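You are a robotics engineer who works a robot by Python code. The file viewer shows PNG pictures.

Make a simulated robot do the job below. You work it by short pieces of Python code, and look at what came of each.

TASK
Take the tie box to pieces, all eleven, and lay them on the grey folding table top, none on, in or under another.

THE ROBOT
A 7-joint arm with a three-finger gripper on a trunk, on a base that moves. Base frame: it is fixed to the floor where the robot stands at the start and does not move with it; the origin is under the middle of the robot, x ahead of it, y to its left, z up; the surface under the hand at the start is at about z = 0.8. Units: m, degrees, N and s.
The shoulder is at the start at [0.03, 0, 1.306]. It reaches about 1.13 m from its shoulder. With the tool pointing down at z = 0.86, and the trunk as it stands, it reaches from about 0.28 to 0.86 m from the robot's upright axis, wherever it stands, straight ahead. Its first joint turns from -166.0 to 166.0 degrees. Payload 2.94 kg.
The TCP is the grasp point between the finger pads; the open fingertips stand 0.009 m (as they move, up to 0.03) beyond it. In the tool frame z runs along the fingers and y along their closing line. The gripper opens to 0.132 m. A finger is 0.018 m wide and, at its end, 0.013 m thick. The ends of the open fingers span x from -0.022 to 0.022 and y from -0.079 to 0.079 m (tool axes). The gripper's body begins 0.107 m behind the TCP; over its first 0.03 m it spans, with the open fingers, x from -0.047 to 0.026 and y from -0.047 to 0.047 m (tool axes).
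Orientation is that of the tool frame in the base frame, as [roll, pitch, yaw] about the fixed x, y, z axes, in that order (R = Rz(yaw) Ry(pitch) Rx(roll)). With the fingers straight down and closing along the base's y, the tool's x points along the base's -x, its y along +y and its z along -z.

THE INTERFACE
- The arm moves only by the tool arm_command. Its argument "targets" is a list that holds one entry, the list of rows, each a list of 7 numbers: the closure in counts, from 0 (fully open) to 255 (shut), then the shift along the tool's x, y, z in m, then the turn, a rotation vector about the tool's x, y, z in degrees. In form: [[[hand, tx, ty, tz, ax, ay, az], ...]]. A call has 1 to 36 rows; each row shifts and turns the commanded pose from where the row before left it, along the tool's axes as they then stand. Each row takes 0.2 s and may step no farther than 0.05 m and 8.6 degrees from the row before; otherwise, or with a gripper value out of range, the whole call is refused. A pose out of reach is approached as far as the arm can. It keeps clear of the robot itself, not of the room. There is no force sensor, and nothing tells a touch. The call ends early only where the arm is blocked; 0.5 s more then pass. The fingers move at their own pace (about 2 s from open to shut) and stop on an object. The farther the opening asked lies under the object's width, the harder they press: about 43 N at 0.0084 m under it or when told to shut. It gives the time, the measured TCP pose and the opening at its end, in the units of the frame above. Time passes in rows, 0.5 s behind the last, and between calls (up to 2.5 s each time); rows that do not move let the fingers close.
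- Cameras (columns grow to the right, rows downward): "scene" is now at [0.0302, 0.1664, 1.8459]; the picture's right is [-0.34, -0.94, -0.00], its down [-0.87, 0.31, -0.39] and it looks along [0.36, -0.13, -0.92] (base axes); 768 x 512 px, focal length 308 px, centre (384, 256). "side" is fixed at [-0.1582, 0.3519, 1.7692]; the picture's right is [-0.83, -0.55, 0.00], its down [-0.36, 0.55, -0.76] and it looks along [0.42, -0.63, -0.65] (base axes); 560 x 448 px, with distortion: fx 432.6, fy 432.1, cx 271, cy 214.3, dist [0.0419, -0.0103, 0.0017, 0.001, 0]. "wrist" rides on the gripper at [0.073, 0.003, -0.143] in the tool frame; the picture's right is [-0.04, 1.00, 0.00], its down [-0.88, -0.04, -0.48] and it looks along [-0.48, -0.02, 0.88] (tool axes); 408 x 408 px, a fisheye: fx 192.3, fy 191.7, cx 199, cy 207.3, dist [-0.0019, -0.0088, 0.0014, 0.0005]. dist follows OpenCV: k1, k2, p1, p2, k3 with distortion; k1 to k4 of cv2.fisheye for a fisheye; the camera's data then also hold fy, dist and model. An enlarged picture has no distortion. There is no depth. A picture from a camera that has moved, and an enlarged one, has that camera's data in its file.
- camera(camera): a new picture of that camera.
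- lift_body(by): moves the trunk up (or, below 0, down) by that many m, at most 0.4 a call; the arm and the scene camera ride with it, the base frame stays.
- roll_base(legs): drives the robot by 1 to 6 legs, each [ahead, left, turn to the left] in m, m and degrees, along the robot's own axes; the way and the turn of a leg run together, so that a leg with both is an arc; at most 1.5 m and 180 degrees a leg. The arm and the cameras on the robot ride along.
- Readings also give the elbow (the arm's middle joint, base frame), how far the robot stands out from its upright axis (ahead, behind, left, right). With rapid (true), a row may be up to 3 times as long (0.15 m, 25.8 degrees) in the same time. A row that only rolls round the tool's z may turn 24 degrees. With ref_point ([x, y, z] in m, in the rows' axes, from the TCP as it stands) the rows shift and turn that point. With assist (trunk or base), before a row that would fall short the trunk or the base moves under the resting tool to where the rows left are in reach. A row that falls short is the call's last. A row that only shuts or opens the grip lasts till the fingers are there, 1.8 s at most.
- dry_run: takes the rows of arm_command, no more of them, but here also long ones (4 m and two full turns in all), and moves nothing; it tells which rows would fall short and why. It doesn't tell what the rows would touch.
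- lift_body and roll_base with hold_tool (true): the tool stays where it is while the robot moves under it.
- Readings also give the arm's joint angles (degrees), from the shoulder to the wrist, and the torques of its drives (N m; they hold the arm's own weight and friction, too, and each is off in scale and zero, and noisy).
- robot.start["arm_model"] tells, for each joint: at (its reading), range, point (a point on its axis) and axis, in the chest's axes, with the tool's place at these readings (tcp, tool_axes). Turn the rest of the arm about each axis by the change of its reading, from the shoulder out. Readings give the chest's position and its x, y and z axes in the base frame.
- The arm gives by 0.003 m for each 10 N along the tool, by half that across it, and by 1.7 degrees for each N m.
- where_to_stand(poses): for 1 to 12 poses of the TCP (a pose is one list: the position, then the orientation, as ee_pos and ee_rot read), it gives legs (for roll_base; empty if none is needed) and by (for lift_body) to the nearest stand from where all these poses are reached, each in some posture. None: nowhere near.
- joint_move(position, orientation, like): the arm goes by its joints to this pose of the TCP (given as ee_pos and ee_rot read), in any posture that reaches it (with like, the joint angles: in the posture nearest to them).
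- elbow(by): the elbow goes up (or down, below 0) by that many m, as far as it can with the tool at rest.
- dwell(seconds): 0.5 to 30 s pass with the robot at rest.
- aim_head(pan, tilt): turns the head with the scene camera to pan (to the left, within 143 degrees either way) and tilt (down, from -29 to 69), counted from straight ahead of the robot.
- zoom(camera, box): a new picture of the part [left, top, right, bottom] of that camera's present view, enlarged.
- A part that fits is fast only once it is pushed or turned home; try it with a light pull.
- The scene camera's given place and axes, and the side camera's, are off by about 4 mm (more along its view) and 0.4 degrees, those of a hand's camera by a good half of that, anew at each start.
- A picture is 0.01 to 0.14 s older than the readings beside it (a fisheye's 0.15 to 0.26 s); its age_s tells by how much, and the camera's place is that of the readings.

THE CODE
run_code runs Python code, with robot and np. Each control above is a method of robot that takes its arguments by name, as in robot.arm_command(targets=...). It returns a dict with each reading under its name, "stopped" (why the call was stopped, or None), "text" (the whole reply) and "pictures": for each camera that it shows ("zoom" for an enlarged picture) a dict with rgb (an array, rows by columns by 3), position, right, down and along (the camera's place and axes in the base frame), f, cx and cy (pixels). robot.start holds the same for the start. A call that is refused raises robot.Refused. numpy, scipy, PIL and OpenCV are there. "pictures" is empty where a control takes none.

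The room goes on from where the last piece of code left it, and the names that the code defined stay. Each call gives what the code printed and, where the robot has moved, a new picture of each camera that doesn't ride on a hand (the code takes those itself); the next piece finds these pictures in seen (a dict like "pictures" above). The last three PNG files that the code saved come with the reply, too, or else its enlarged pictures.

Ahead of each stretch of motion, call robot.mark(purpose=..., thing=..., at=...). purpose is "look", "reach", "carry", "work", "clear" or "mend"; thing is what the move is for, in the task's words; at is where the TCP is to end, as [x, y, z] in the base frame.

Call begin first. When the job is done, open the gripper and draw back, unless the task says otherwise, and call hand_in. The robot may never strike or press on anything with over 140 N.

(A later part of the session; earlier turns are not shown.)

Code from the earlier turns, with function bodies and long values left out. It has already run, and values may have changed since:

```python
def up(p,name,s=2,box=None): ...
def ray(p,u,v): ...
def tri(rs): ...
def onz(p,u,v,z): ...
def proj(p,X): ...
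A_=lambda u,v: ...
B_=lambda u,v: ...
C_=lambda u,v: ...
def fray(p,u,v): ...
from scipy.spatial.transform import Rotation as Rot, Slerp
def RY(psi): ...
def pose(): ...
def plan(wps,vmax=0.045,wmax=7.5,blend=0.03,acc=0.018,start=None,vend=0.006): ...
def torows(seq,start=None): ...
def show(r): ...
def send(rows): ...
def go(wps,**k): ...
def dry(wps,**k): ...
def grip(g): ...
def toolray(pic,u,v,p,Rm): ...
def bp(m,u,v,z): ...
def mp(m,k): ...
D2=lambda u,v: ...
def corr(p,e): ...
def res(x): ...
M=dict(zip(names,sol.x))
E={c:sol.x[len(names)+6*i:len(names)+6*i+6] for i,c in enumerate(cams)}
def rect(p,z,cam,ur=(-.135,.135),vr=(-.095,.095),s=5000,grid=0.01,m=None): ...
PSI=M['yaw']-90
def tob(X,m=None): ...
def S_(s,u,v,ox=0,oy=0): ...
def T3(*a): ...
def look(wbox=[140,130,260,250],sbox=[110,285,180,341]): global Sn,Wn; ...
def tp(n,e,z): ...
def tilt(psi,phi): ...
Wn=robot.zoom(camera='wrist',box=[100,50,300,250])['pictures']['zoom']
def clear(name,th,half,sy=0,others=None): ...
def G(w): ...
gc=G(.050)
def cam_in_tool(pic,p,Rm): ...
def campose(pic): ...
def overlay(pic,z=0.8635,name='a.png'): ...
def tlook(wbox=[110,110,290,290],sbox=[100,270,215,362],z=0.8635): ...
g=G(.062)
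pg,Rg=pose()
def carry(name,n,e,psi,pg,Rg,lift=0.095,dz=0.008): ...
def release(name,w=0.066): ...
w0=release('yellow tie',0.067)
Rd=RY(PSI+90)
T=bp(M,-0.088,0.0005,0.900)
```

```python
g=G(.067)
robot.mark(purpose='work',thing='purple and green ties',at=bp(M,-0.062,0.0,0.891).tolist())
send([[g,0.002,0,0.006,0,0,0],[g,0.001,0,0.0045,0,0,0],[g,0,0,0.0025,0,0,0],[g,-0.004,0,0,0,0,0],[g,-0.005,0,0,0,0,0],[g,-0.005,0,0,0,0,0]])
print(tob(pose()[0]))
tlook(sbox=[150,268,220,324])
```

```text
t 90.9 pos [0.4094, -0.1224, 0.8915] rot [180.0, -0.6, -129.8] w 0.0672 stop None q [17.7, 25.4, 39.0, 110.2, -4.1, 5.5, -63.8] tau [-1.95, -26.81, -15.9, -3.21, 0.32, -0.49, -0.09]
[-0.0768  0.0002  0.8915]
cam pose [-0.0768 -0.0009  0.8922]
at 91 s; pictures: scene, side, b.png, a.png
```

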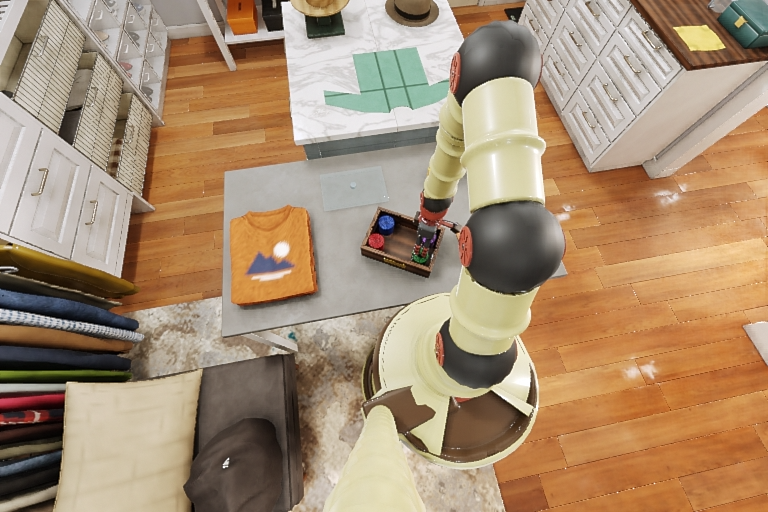

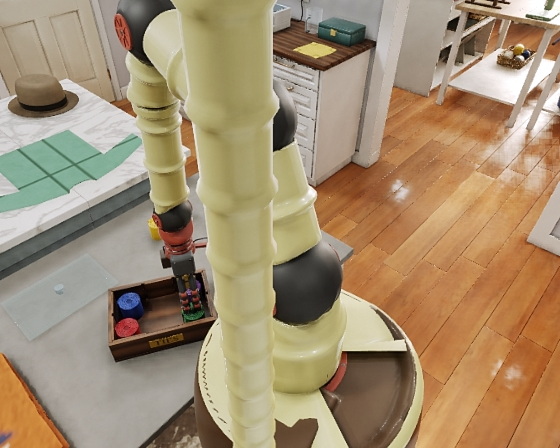

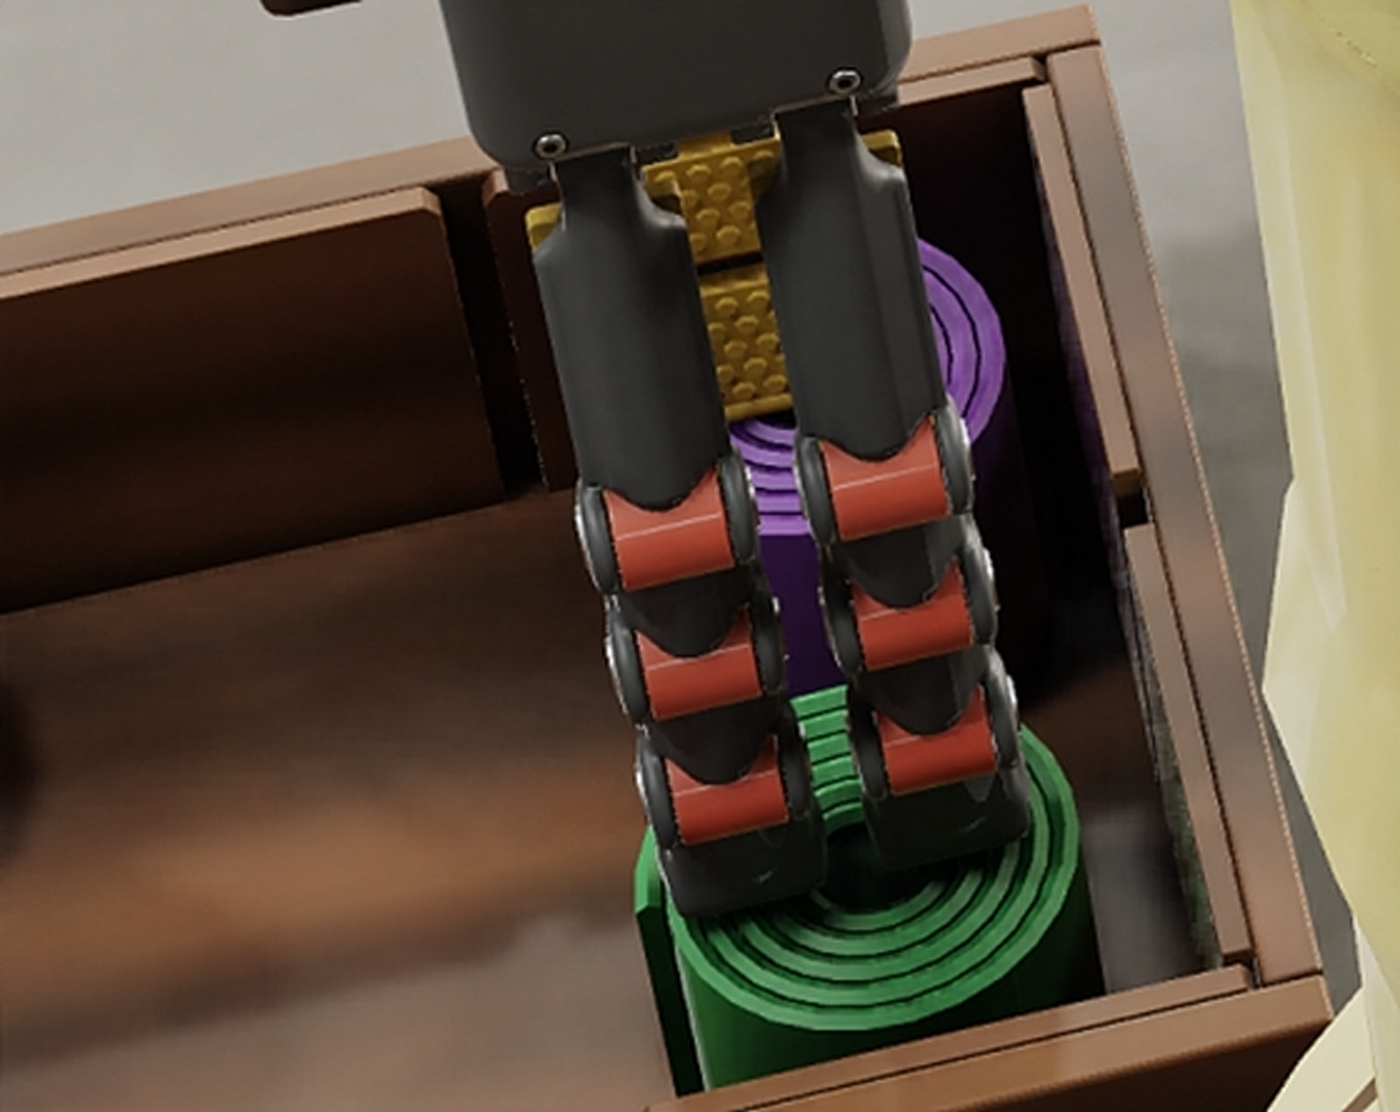

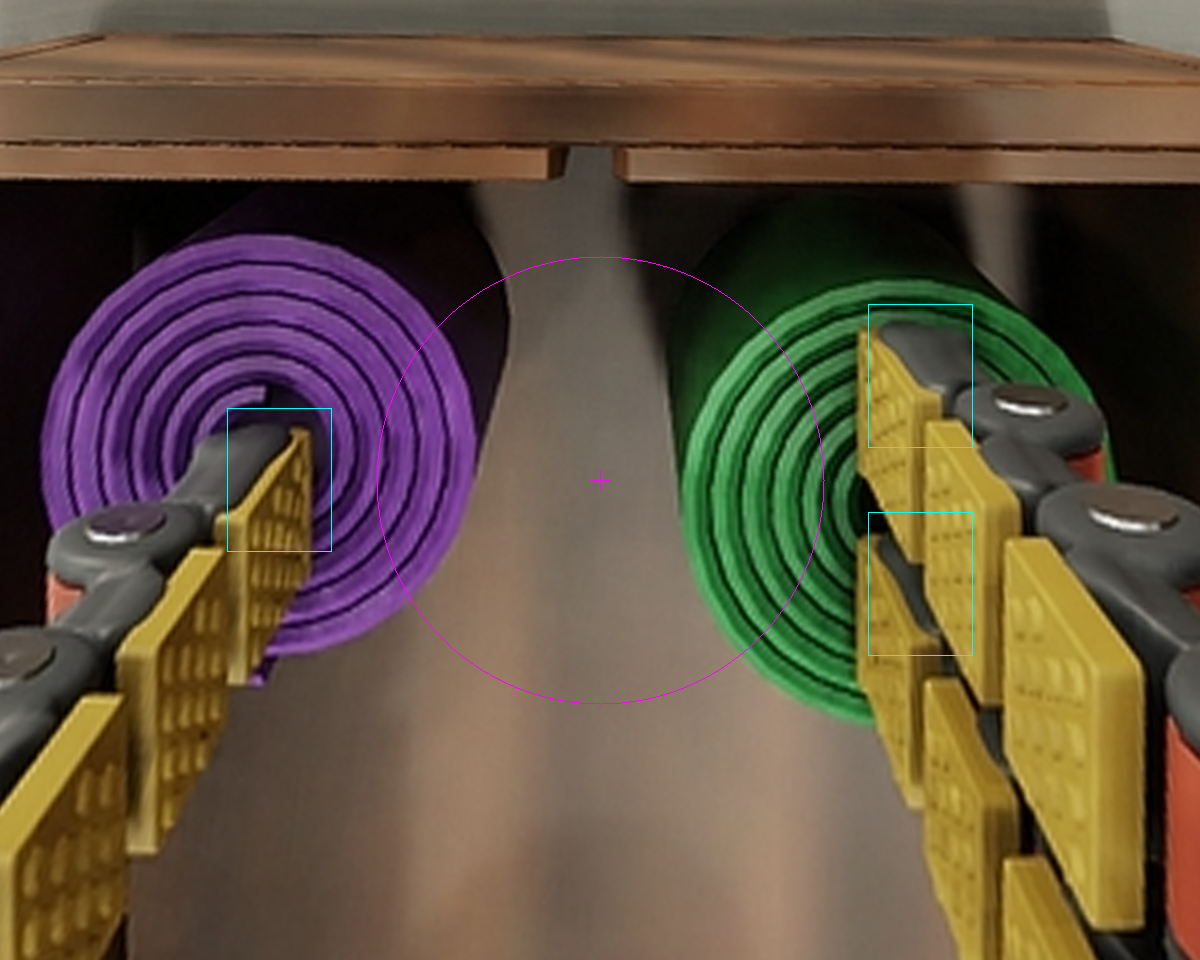

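```python
send([[g,-0.004,0,0.0005,0.7,0,0],[g,-0.006,0,0,0,0,0],[g,-0.006,0,0,0,0,0],[g,-0.005,0,0,0,0,0]])
print(tob(pose()[0]))
tlook(sbox=[150,268,220,324])
```

```text
t 92.1 pos [0.4222, -0.1055, 0.8923] rot [-179.9, -0.5, -129.8] w 0.0672 stop None q [14.9, 25.8, 38.9, 109.2, -4.0, 6.1, -61.2] tau [-0.92, -28.15, -16.45, -3.07, 0.39, -0.48, -0.15]
[-0.0556 -0.0008  0.8923]
cam pose [-0.0553 -0.0006  0.8931]
at 92 s; pictures: scene, side, b.png, a.png
```

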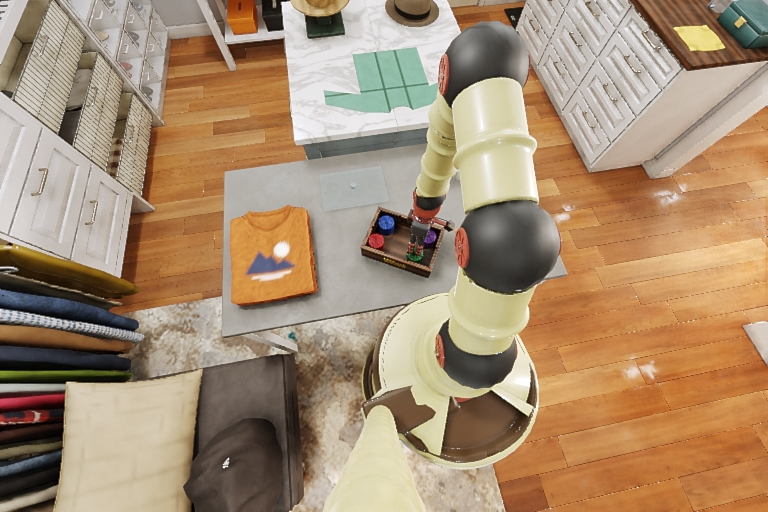

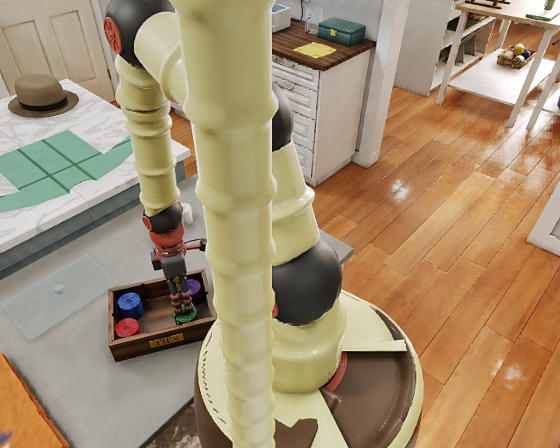

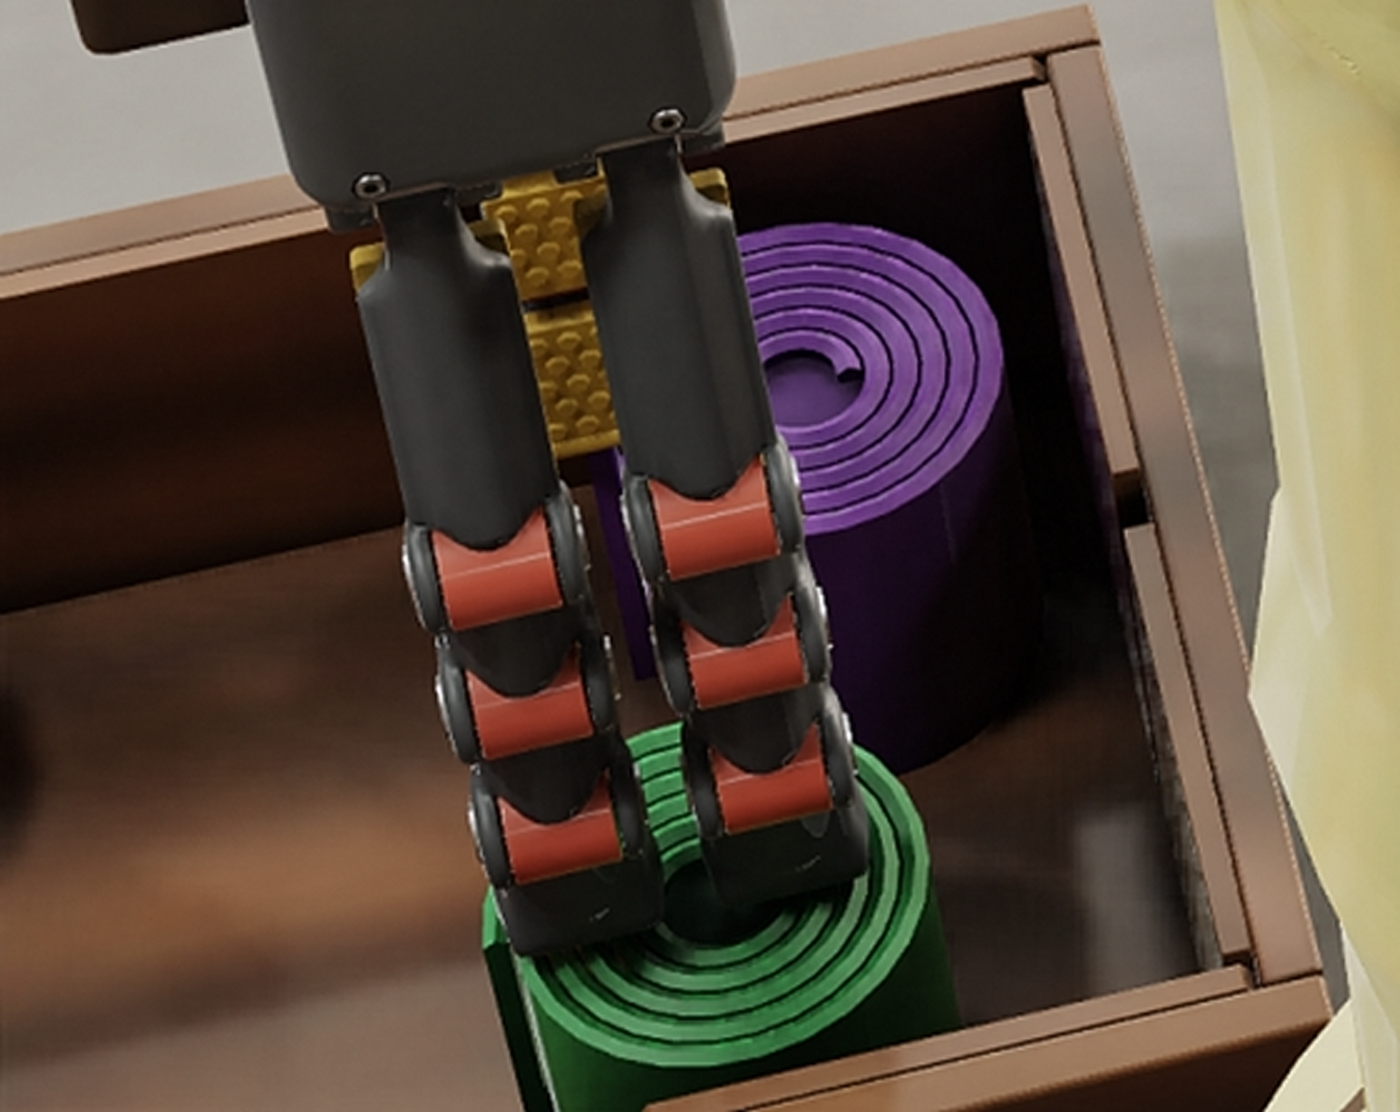

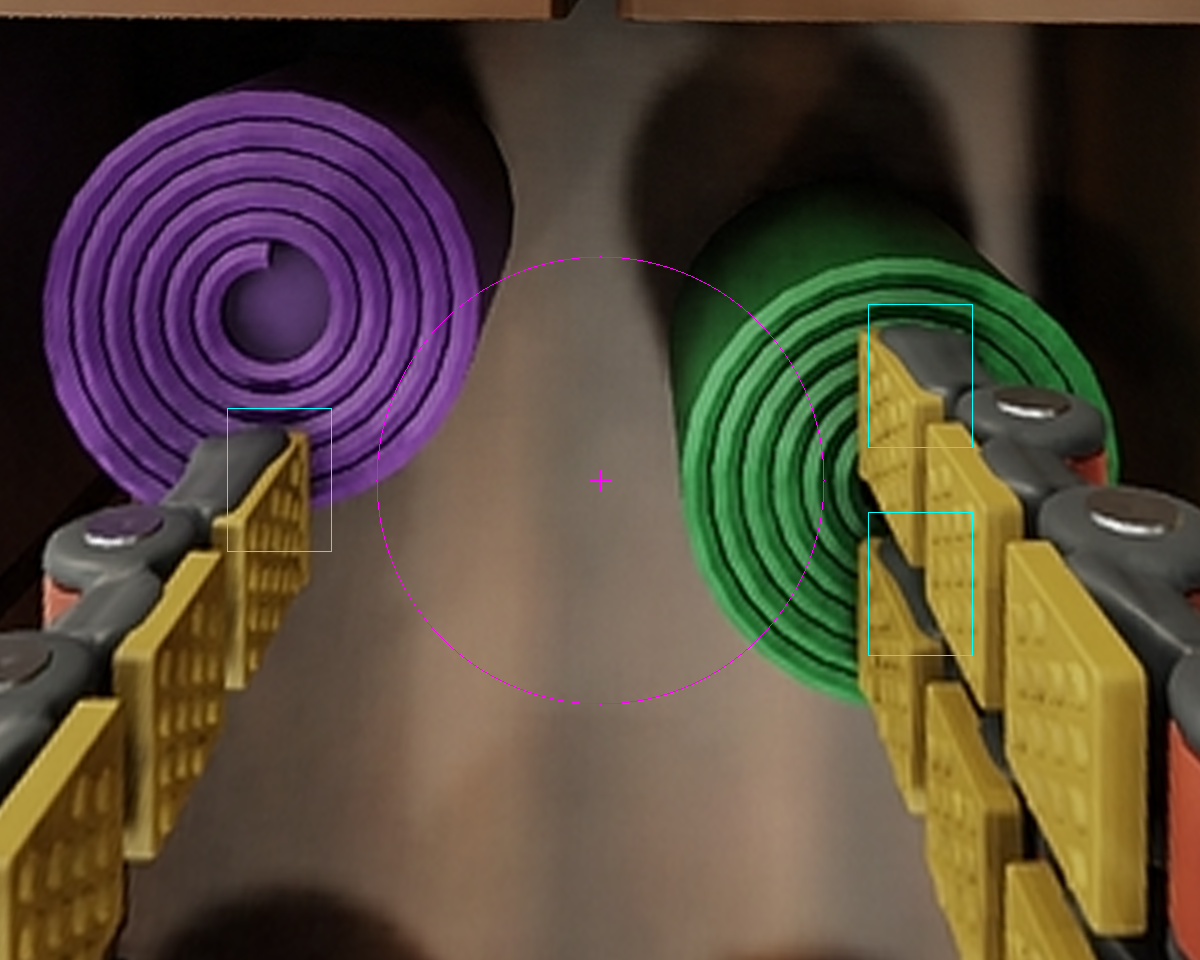

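```python
robot.mark(purpose='work',thing='purple tie',at=bp(M,-0.062,0.0,0.891).tolist())
send([[g,0.004,0,-0.004,0,0,0],[g,0.012,0,-0.001,-1,0,0],[g,0.010,0,0.001,-0.8,0,0],[g,0.002,0,0.0035,0,0,0],[g,0,0,0.0015,0,0,0],[g,-0.004,0,0,0,0,0],[g,-0.006,0,0,0,0,0],[g,-0.006,0,0,0,0,0],[g,-0.005,0,0,0,0,0]])
print(tob(pose()[0]))
tlook(sbox=[150,268,220,324])
```

```text
t 94.2 pos [0.4179, -0.1107, 0.8902] rot [179.2, -0.3, -129.9] w 0.0672 stop None q [16.1, 26.3, 38.0, 109.8, -0.5, 6.4, -65.6] tau [-1.28, -27.16, -16.79, -2.91, 0.28, -0.04, -0.27]
[-0.0623 -0.0008  0.8902]
cam pose [-0.0628 -0.0008  0.8927]
at 94 s; pictures: scene, side, b.png, a.png
```

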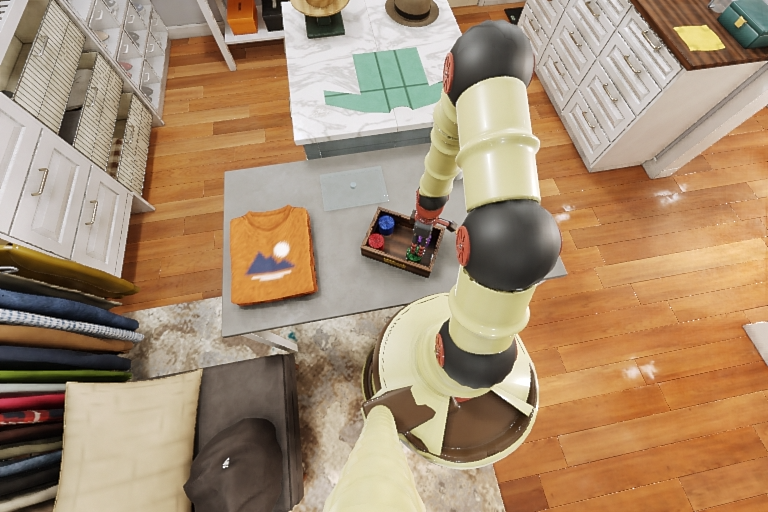

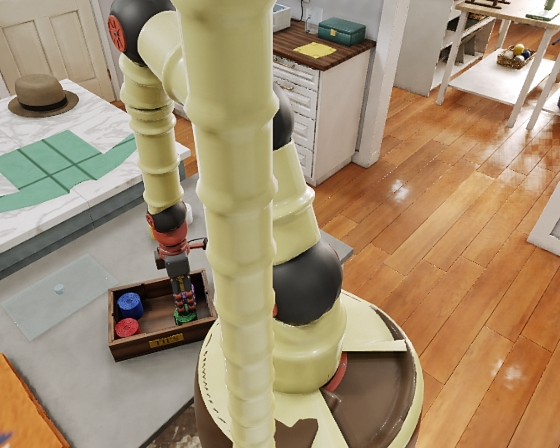

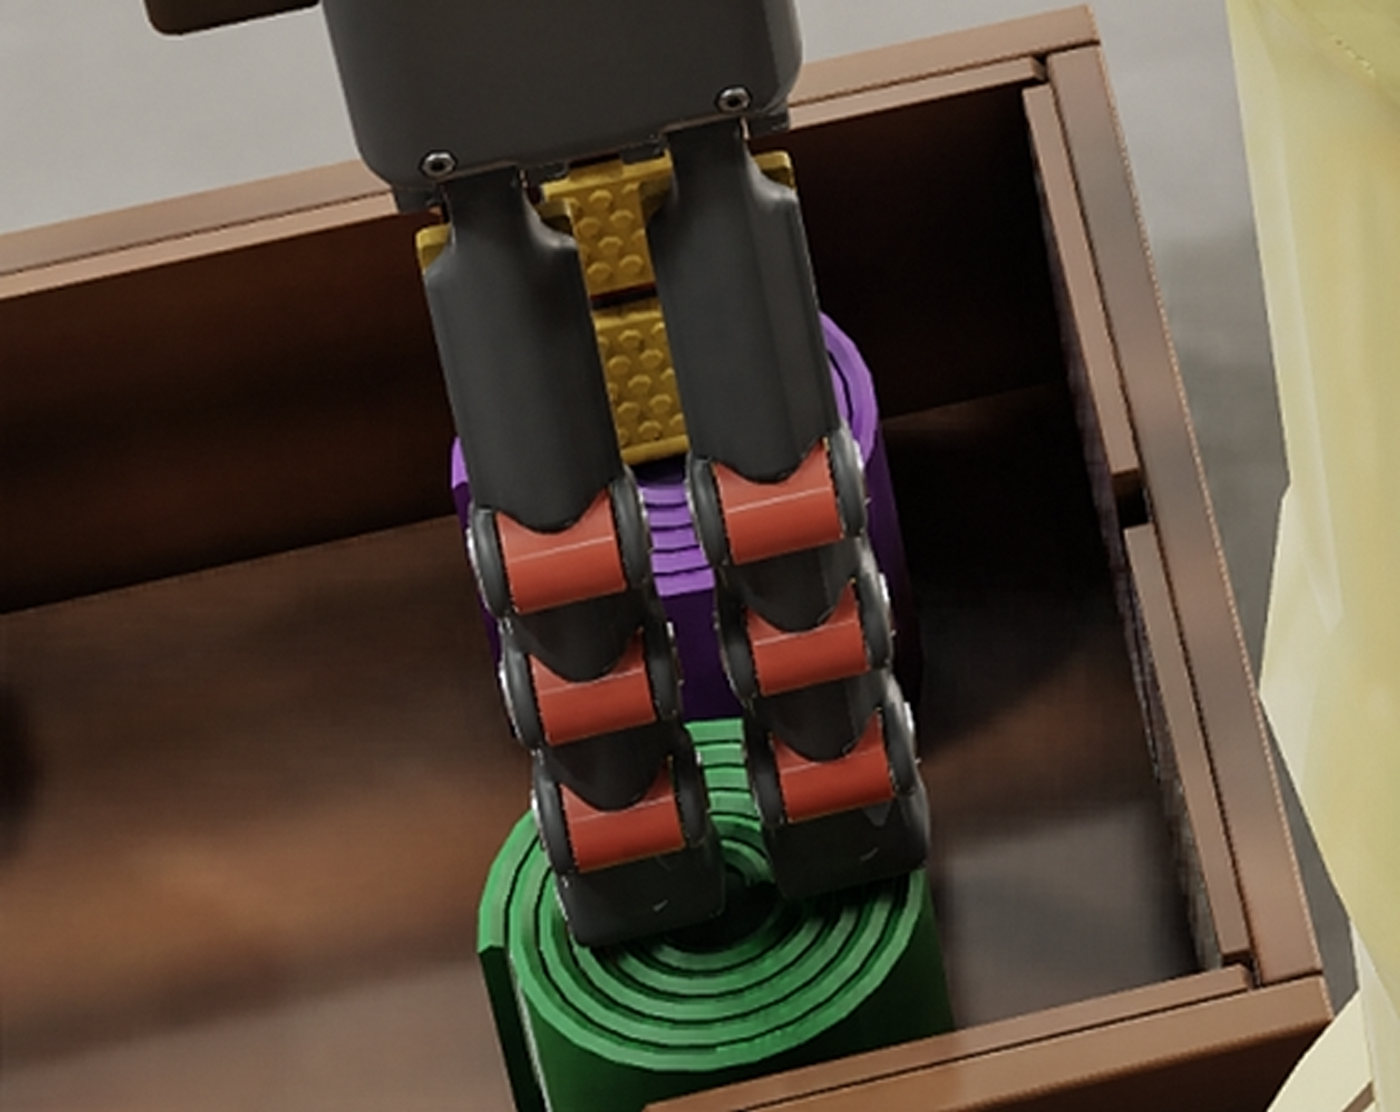

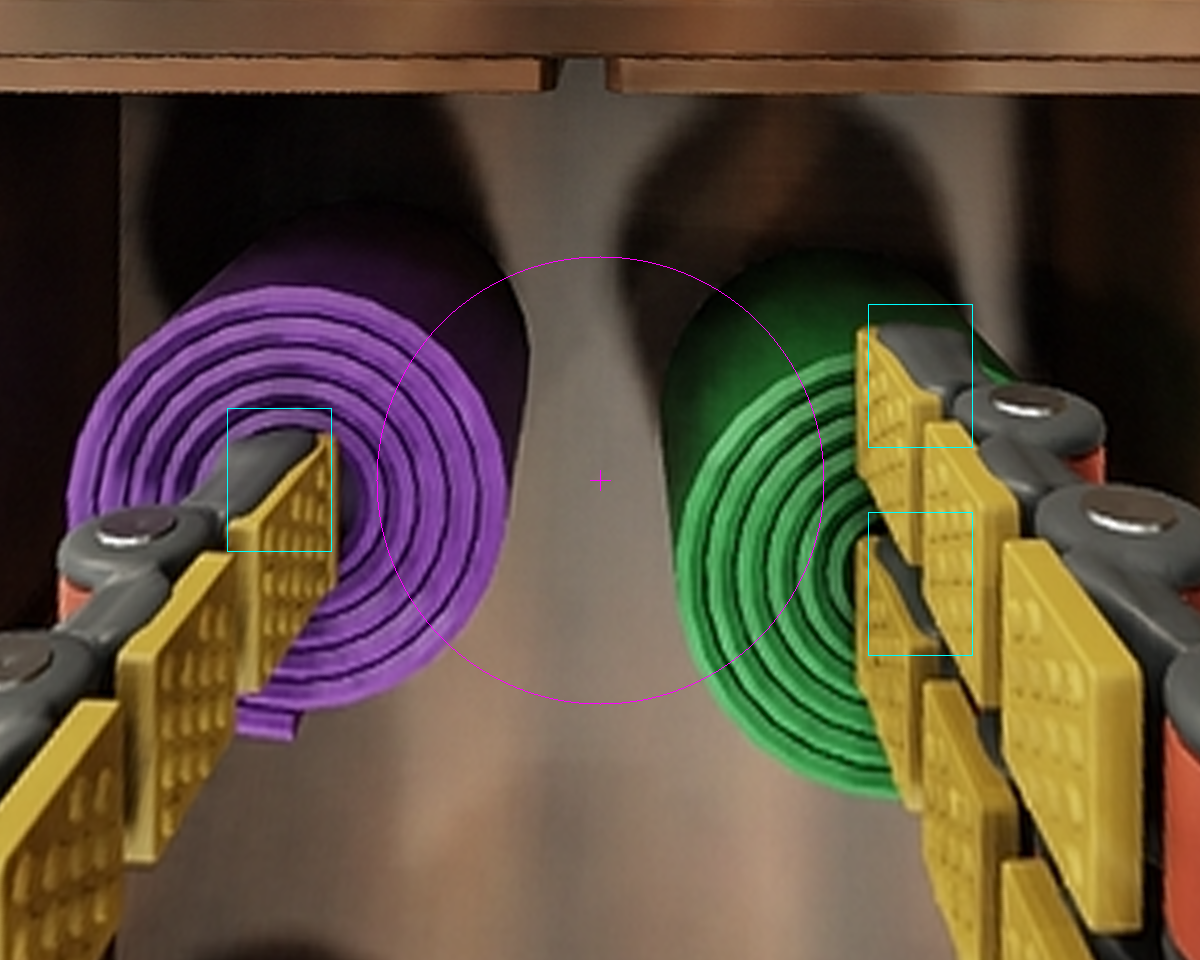

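```python
robot.mark(purpose='reach',thing='blue and red ties',at=bp(M,0.088,0.0,0.897).tolist())
p,Rm=pose()
st=(np.zeros(3),np.eye(3))
Rr=Rot.from_euler('x',1.35,degrees=True).as_matrix()
rows=torows(plan([([0,0,-0.016],Rot.from_euler('x',1.1,degrees=True).as_matrix(),g,0.015),(Rr@np.array([-0.1505,0,0])+[0,0,-0.016],Rr,g),(Rr@np.array([-0.1505,0,0])+[0,0,-0.007],Rr,g,0.01)],start=st,blend=0.012),start=st)
send(rows)
print(tob(pose()[0]))
tlook(sbox=[100,280,170,345])
```

```text
t 96.6 pos [0.5135, 0.0044, 0.8955] rot [-179.8, -0.3, -130.1] w 0.0672 stop None q [-0.6, 31.1, 34.1, 100.5, -1.3, 14.1, -48.2] tau [0.44, -32.87, -19.55, -5.3, 0.21, -0.25, -0.19]
[ 0.0873 -0.0012  0.8955]
cam pose [ 0.088  -0.0007  0.8952]
at 97 s; pictures: scene, side, b.png, a.png
```

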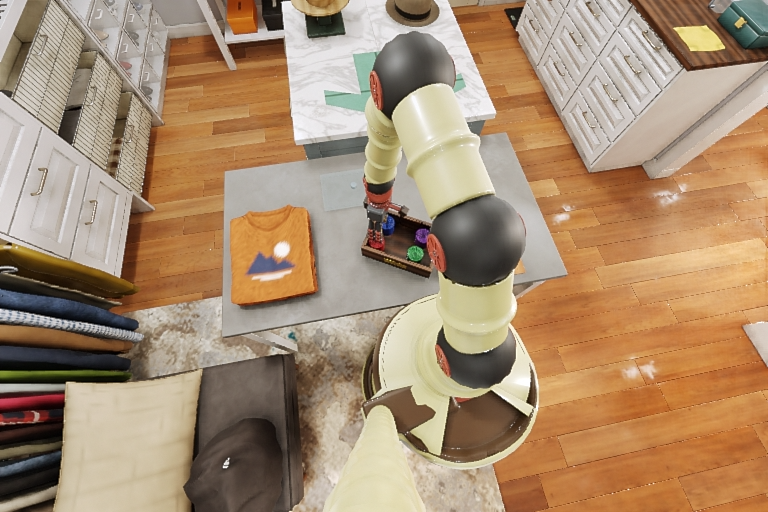

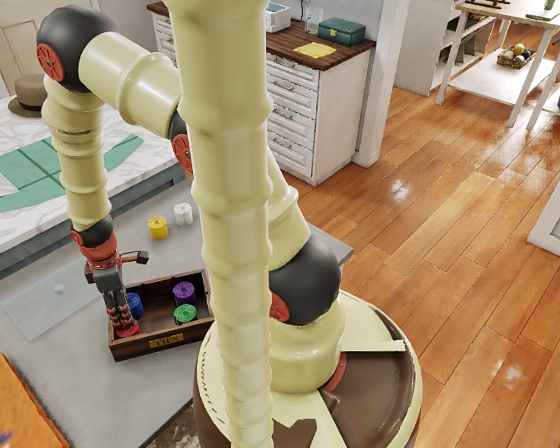

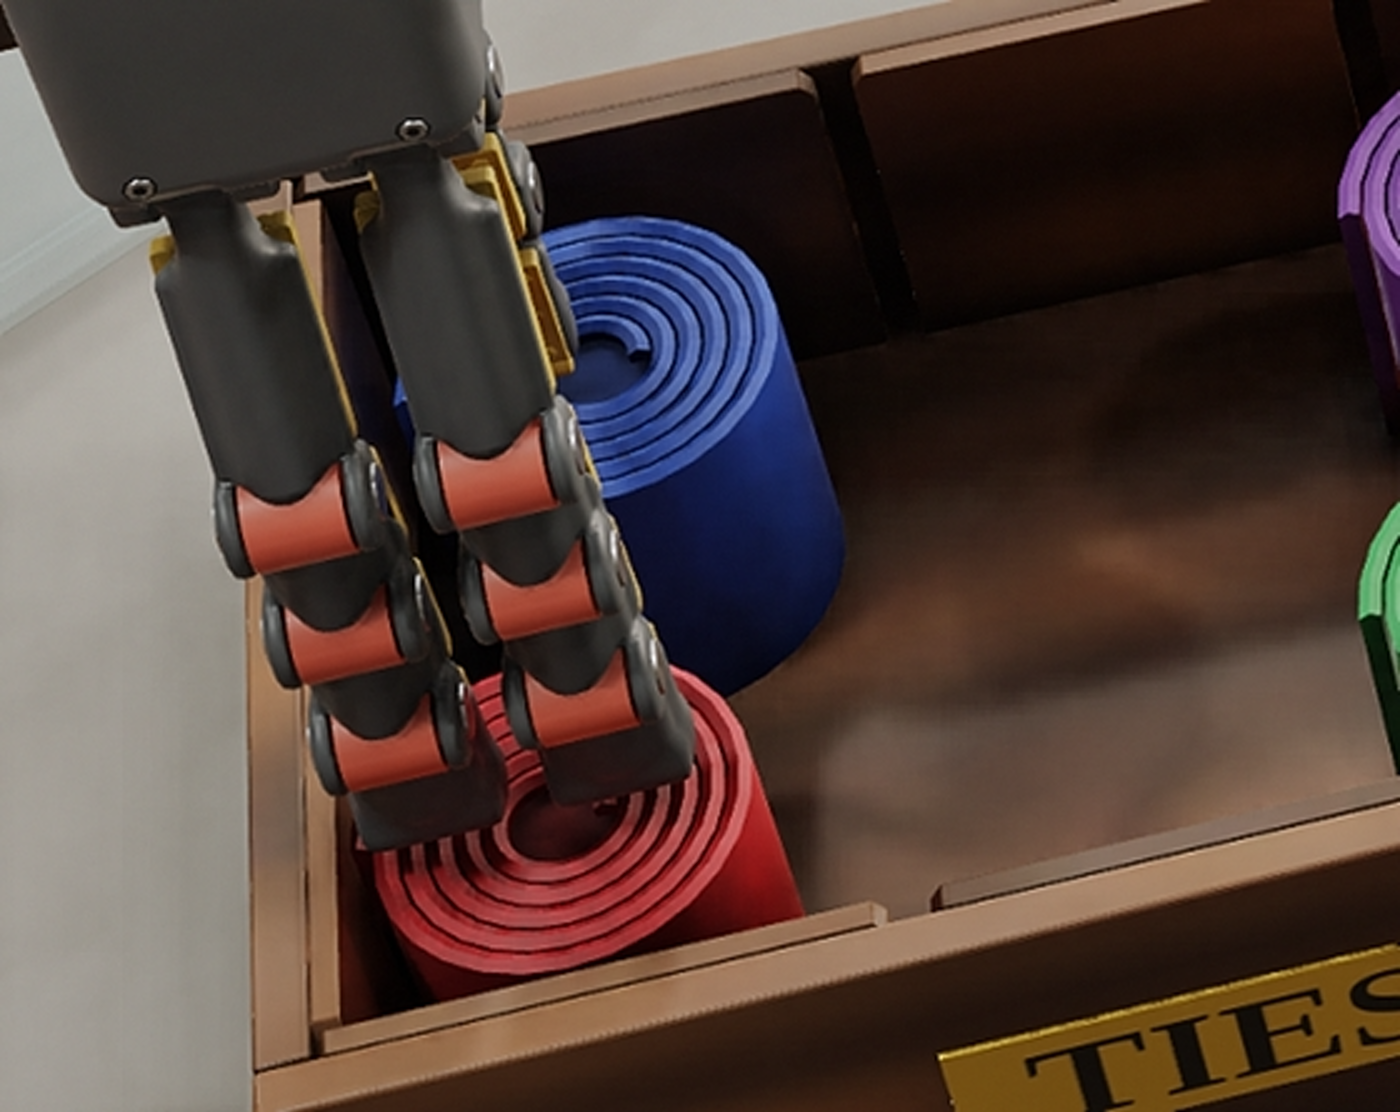

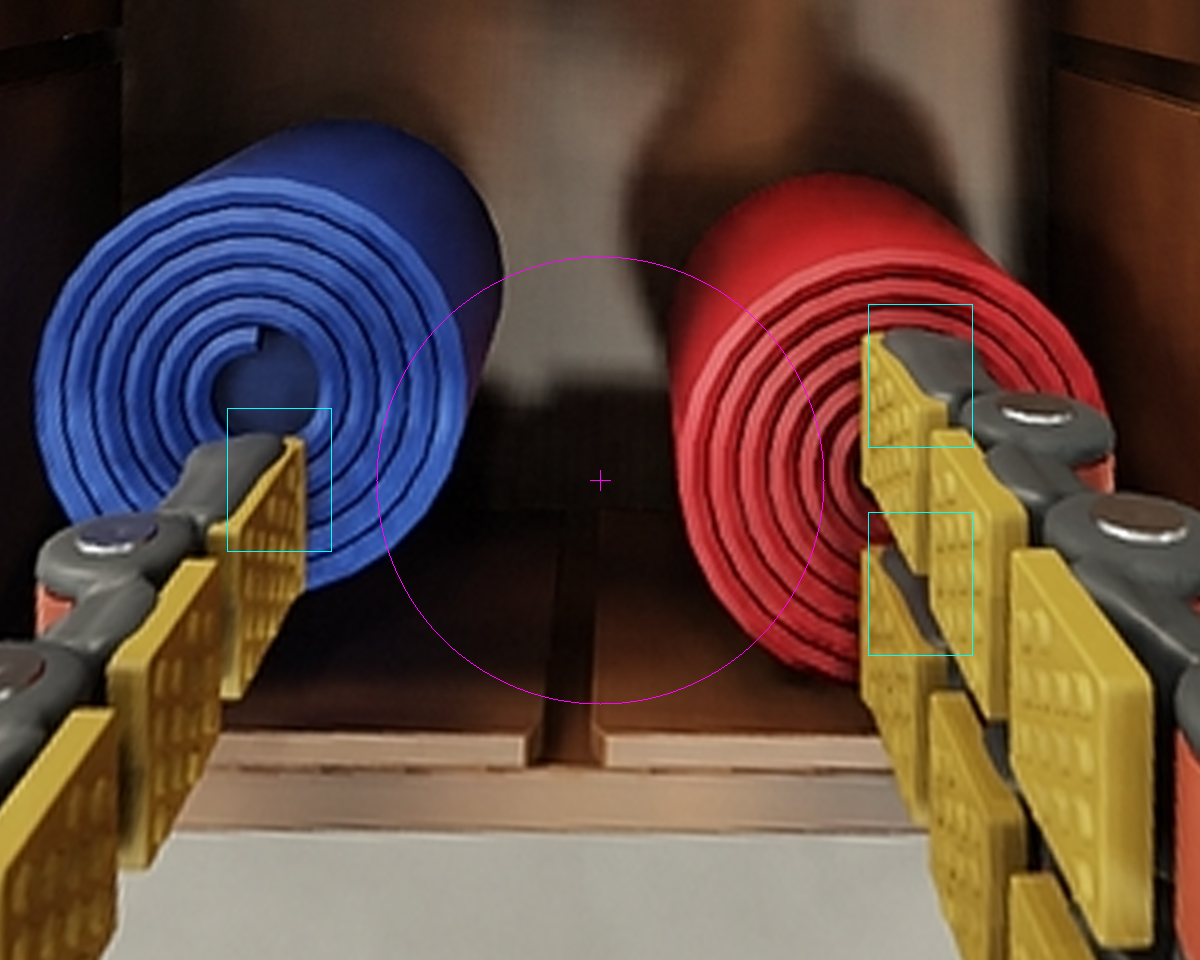

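```python
robot.mark(purpose='work',thing='blue and red ties',at=bp(M,0.058,0.0,0.890).tolist())
send([[g,0,0,0.004,0,0,0],[g,0,0,0.0025,0,0,0],[g,0.004,0,0,0,0,0],[g,0.006,0,0,0,0,0],[g,0.007,0,0,0,0,0],[g,0.007,0,0,0,0,0],[g,0.006,0,0,0,0,0]])
print(tob(pose()[0]))
tlook()
```

```text
t 98.4 pos [0.499, -0.0182, 0.8901] rot [180.0, 0.1, -130.2] w 0.0675 stop None q [2.5, 30.4, 35.0, 102.0, 0.7, 12.3, -53.0] tau [1.3, -23.89, -13.49, -2.29, -0.11, 0.36, -0.52]
[0.0606 0.0022 0.8901]
cam pose [0.0586 0.0019 0.892 ]
at 98 s; pictures: scene, side, b.png, a.png
```

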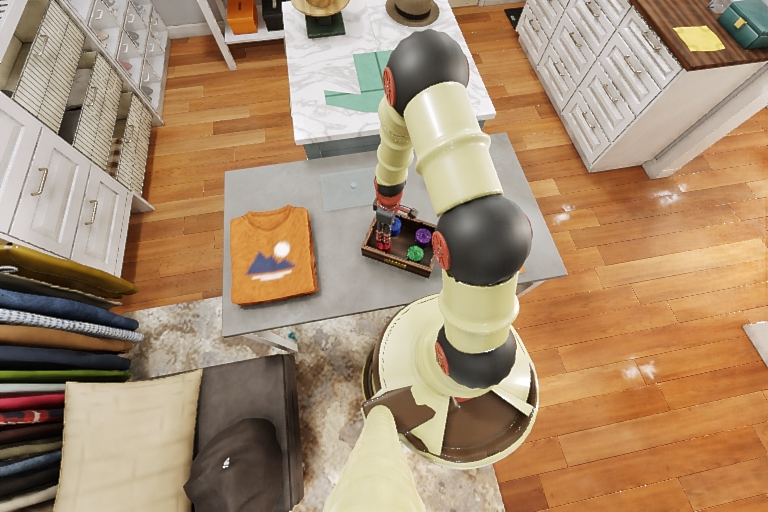

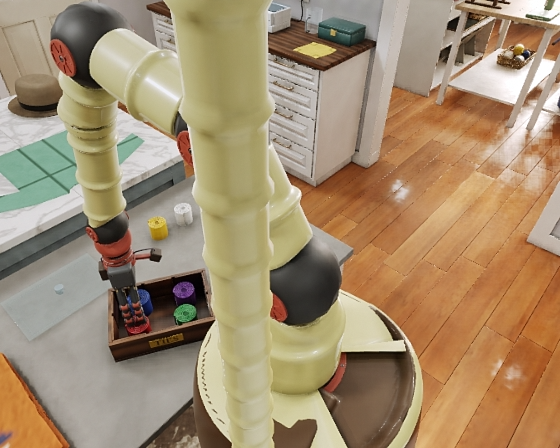

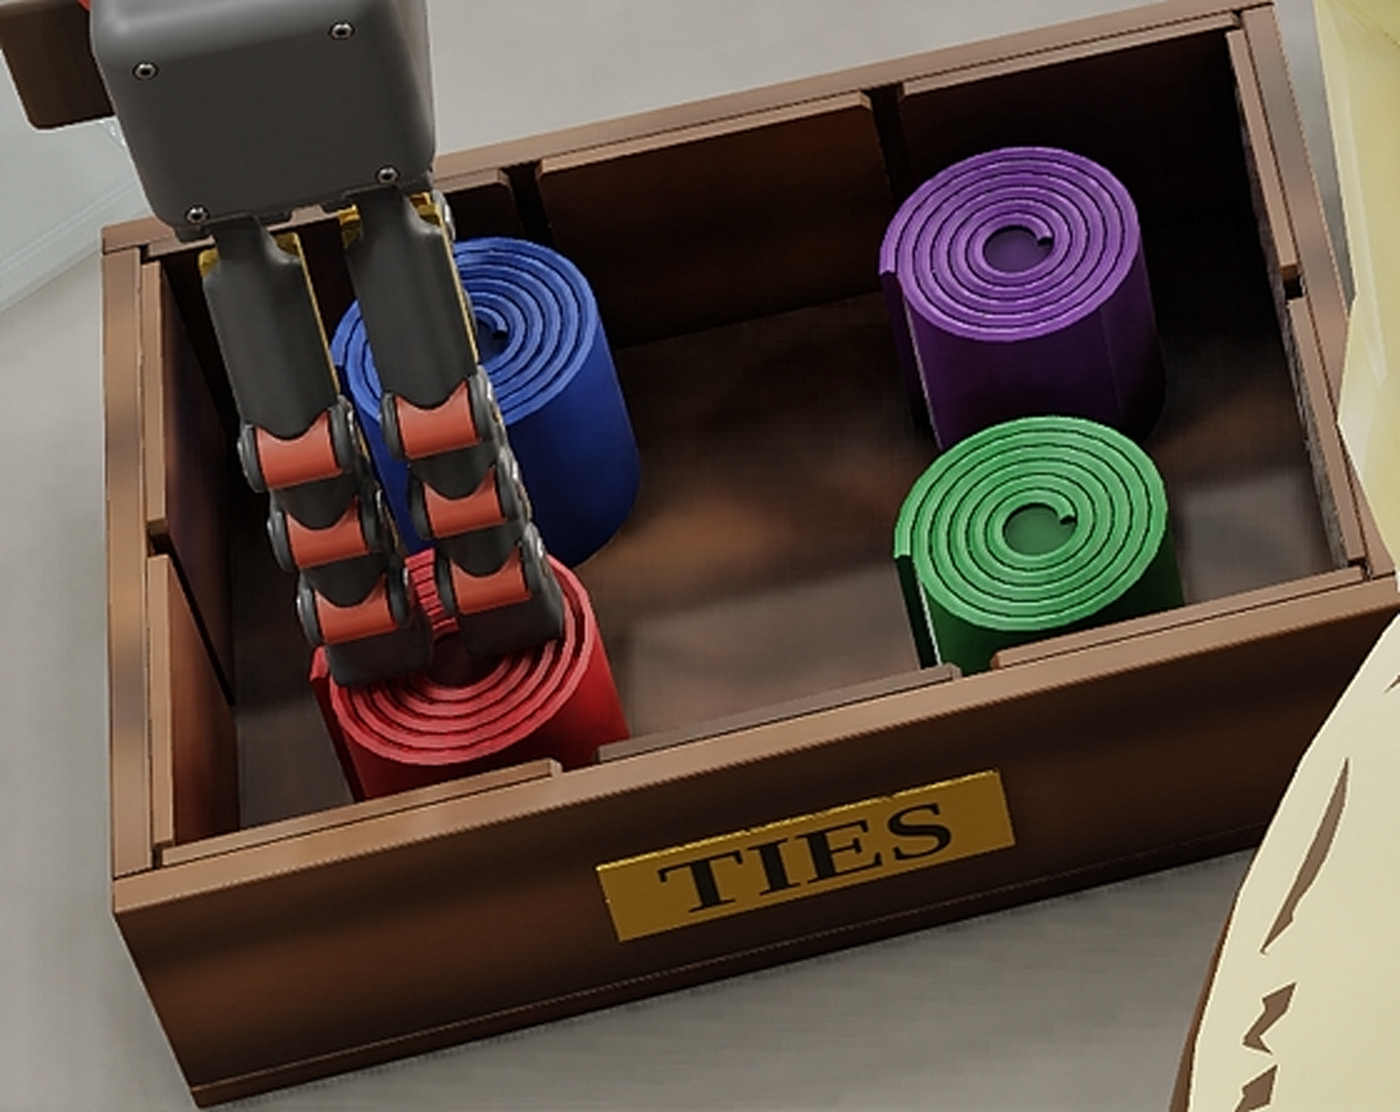

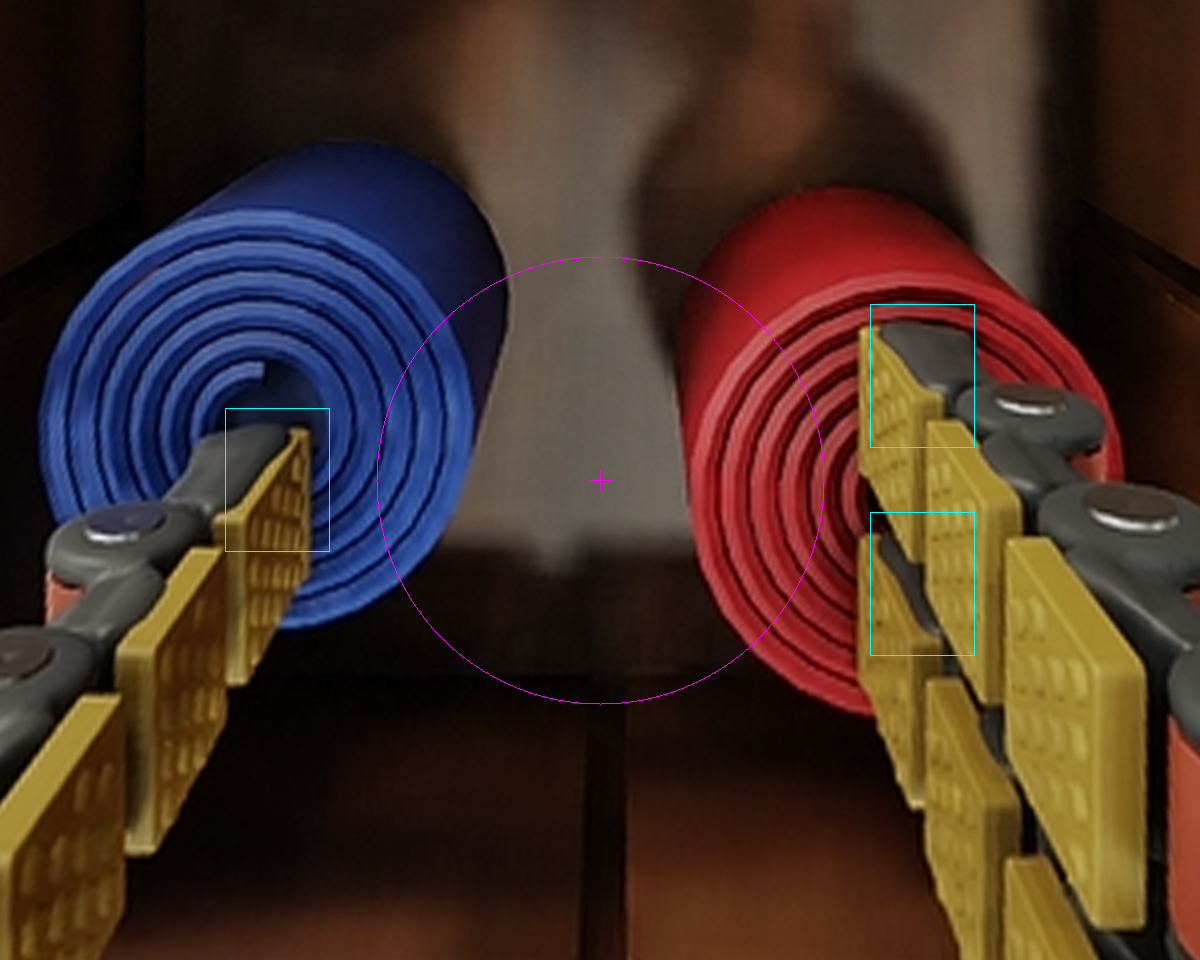

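```python
f=lambda uv:tob(onz(corr(Sn,E['side']),*S_(2.5,*uv),0.8635))[:2]
print('ref old green',f((1147,501)),'purple',f((1013,249)),'green',f((1034,527)))
d=np.array([-0.079,-0.039])-f((1147,501))
ties={'purple':tuple(f((1013,249))+d),'green':tuple(f((1034,527))+d),'blue':(0.052,0.0425),'red':(0.061,-0.0385)}
print(ties)
for th in range(-40,21,10):print(th,np.round(clear('purple',th,0.032),4),np.round(clear('green',th,0.032),4))
```

```text
ref old green [-0.0791 -0.0409] purple [-0.0615  0.0344] green [-0.0554 -0.0407]
{'purple': (np.float64(-0.06148271185249647), np.float64(0.036312825016878665)), 'green': (np.float64(-0.0553835005109987), np.float64(-0.03880809705177797)), 'blue': (0.052, 0.0425), 'red': (0.061, -0.0385)}
-40 [ 0.0036 -0.0011  0.0041  0.004 ] [-0.0099 -0.0146  0.017   0.004 ]
-30 [0.0094 0.0039 0.012  0.004 ] [-0.0053 -0.0094  0.025   0.004 ]
-20 [0.0073 0.0016 0.0185 0.004 ] [ 0.0006 -0.0027  0.0315  0.004 ]
-10 [0.0067 0.001  0.0245 0.004 ] [0.0076 0.0051 0.0372 0.004 ]
0 [0.0075 0.002  0.0311 0.004 ] [0.0136 0.0081 0.0374 0.004 ]
10 [0.0067 0.001  0.0373 0.004 ] [0.0128 0.0071 0.0306 0.004 ]
20 [0.0041 0.0008 0.0342 0.004 ] [0.0128 0.0077 0.0241 0.004 ]
at 98 s; pictures: none, as the robot has not moved
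```

```python
p,Rm=pose()
Rq=RY(PSI+27);T=bp(M,ties['purple'][0]-0.0005,ties['purple'][1],0.903)
robot.mark(purpose='reach',thing='purple tie',at=T.tolist())
go([(p+[0,0,0.025],Rm,G(.067),0.015),(T+[0,0,0.014],Rq,G(.064)),(T,Rq,G(.064),0.015)],blend=0.012)
print(tob(pose()[0]))
tlook()
```

```text
13 rows
t 101.8 pos [0.4437, -0.1365, 0.9008] rot [-179.8, -0.4, 167.3] w 0.0641 stop None q [18.1, 28.1, 34.3, 108.1, -1.8, 9.6, -3.7] tau [-0.35, -31.64, -18.28, -3.95, 0.27, -0.26, -0.08]
[-0.0656  0.0355  0.9008]
cam pose [-0.0649  0.033   0.9033]
at 102 s; pictures: scene, side, b.png, a.png
```

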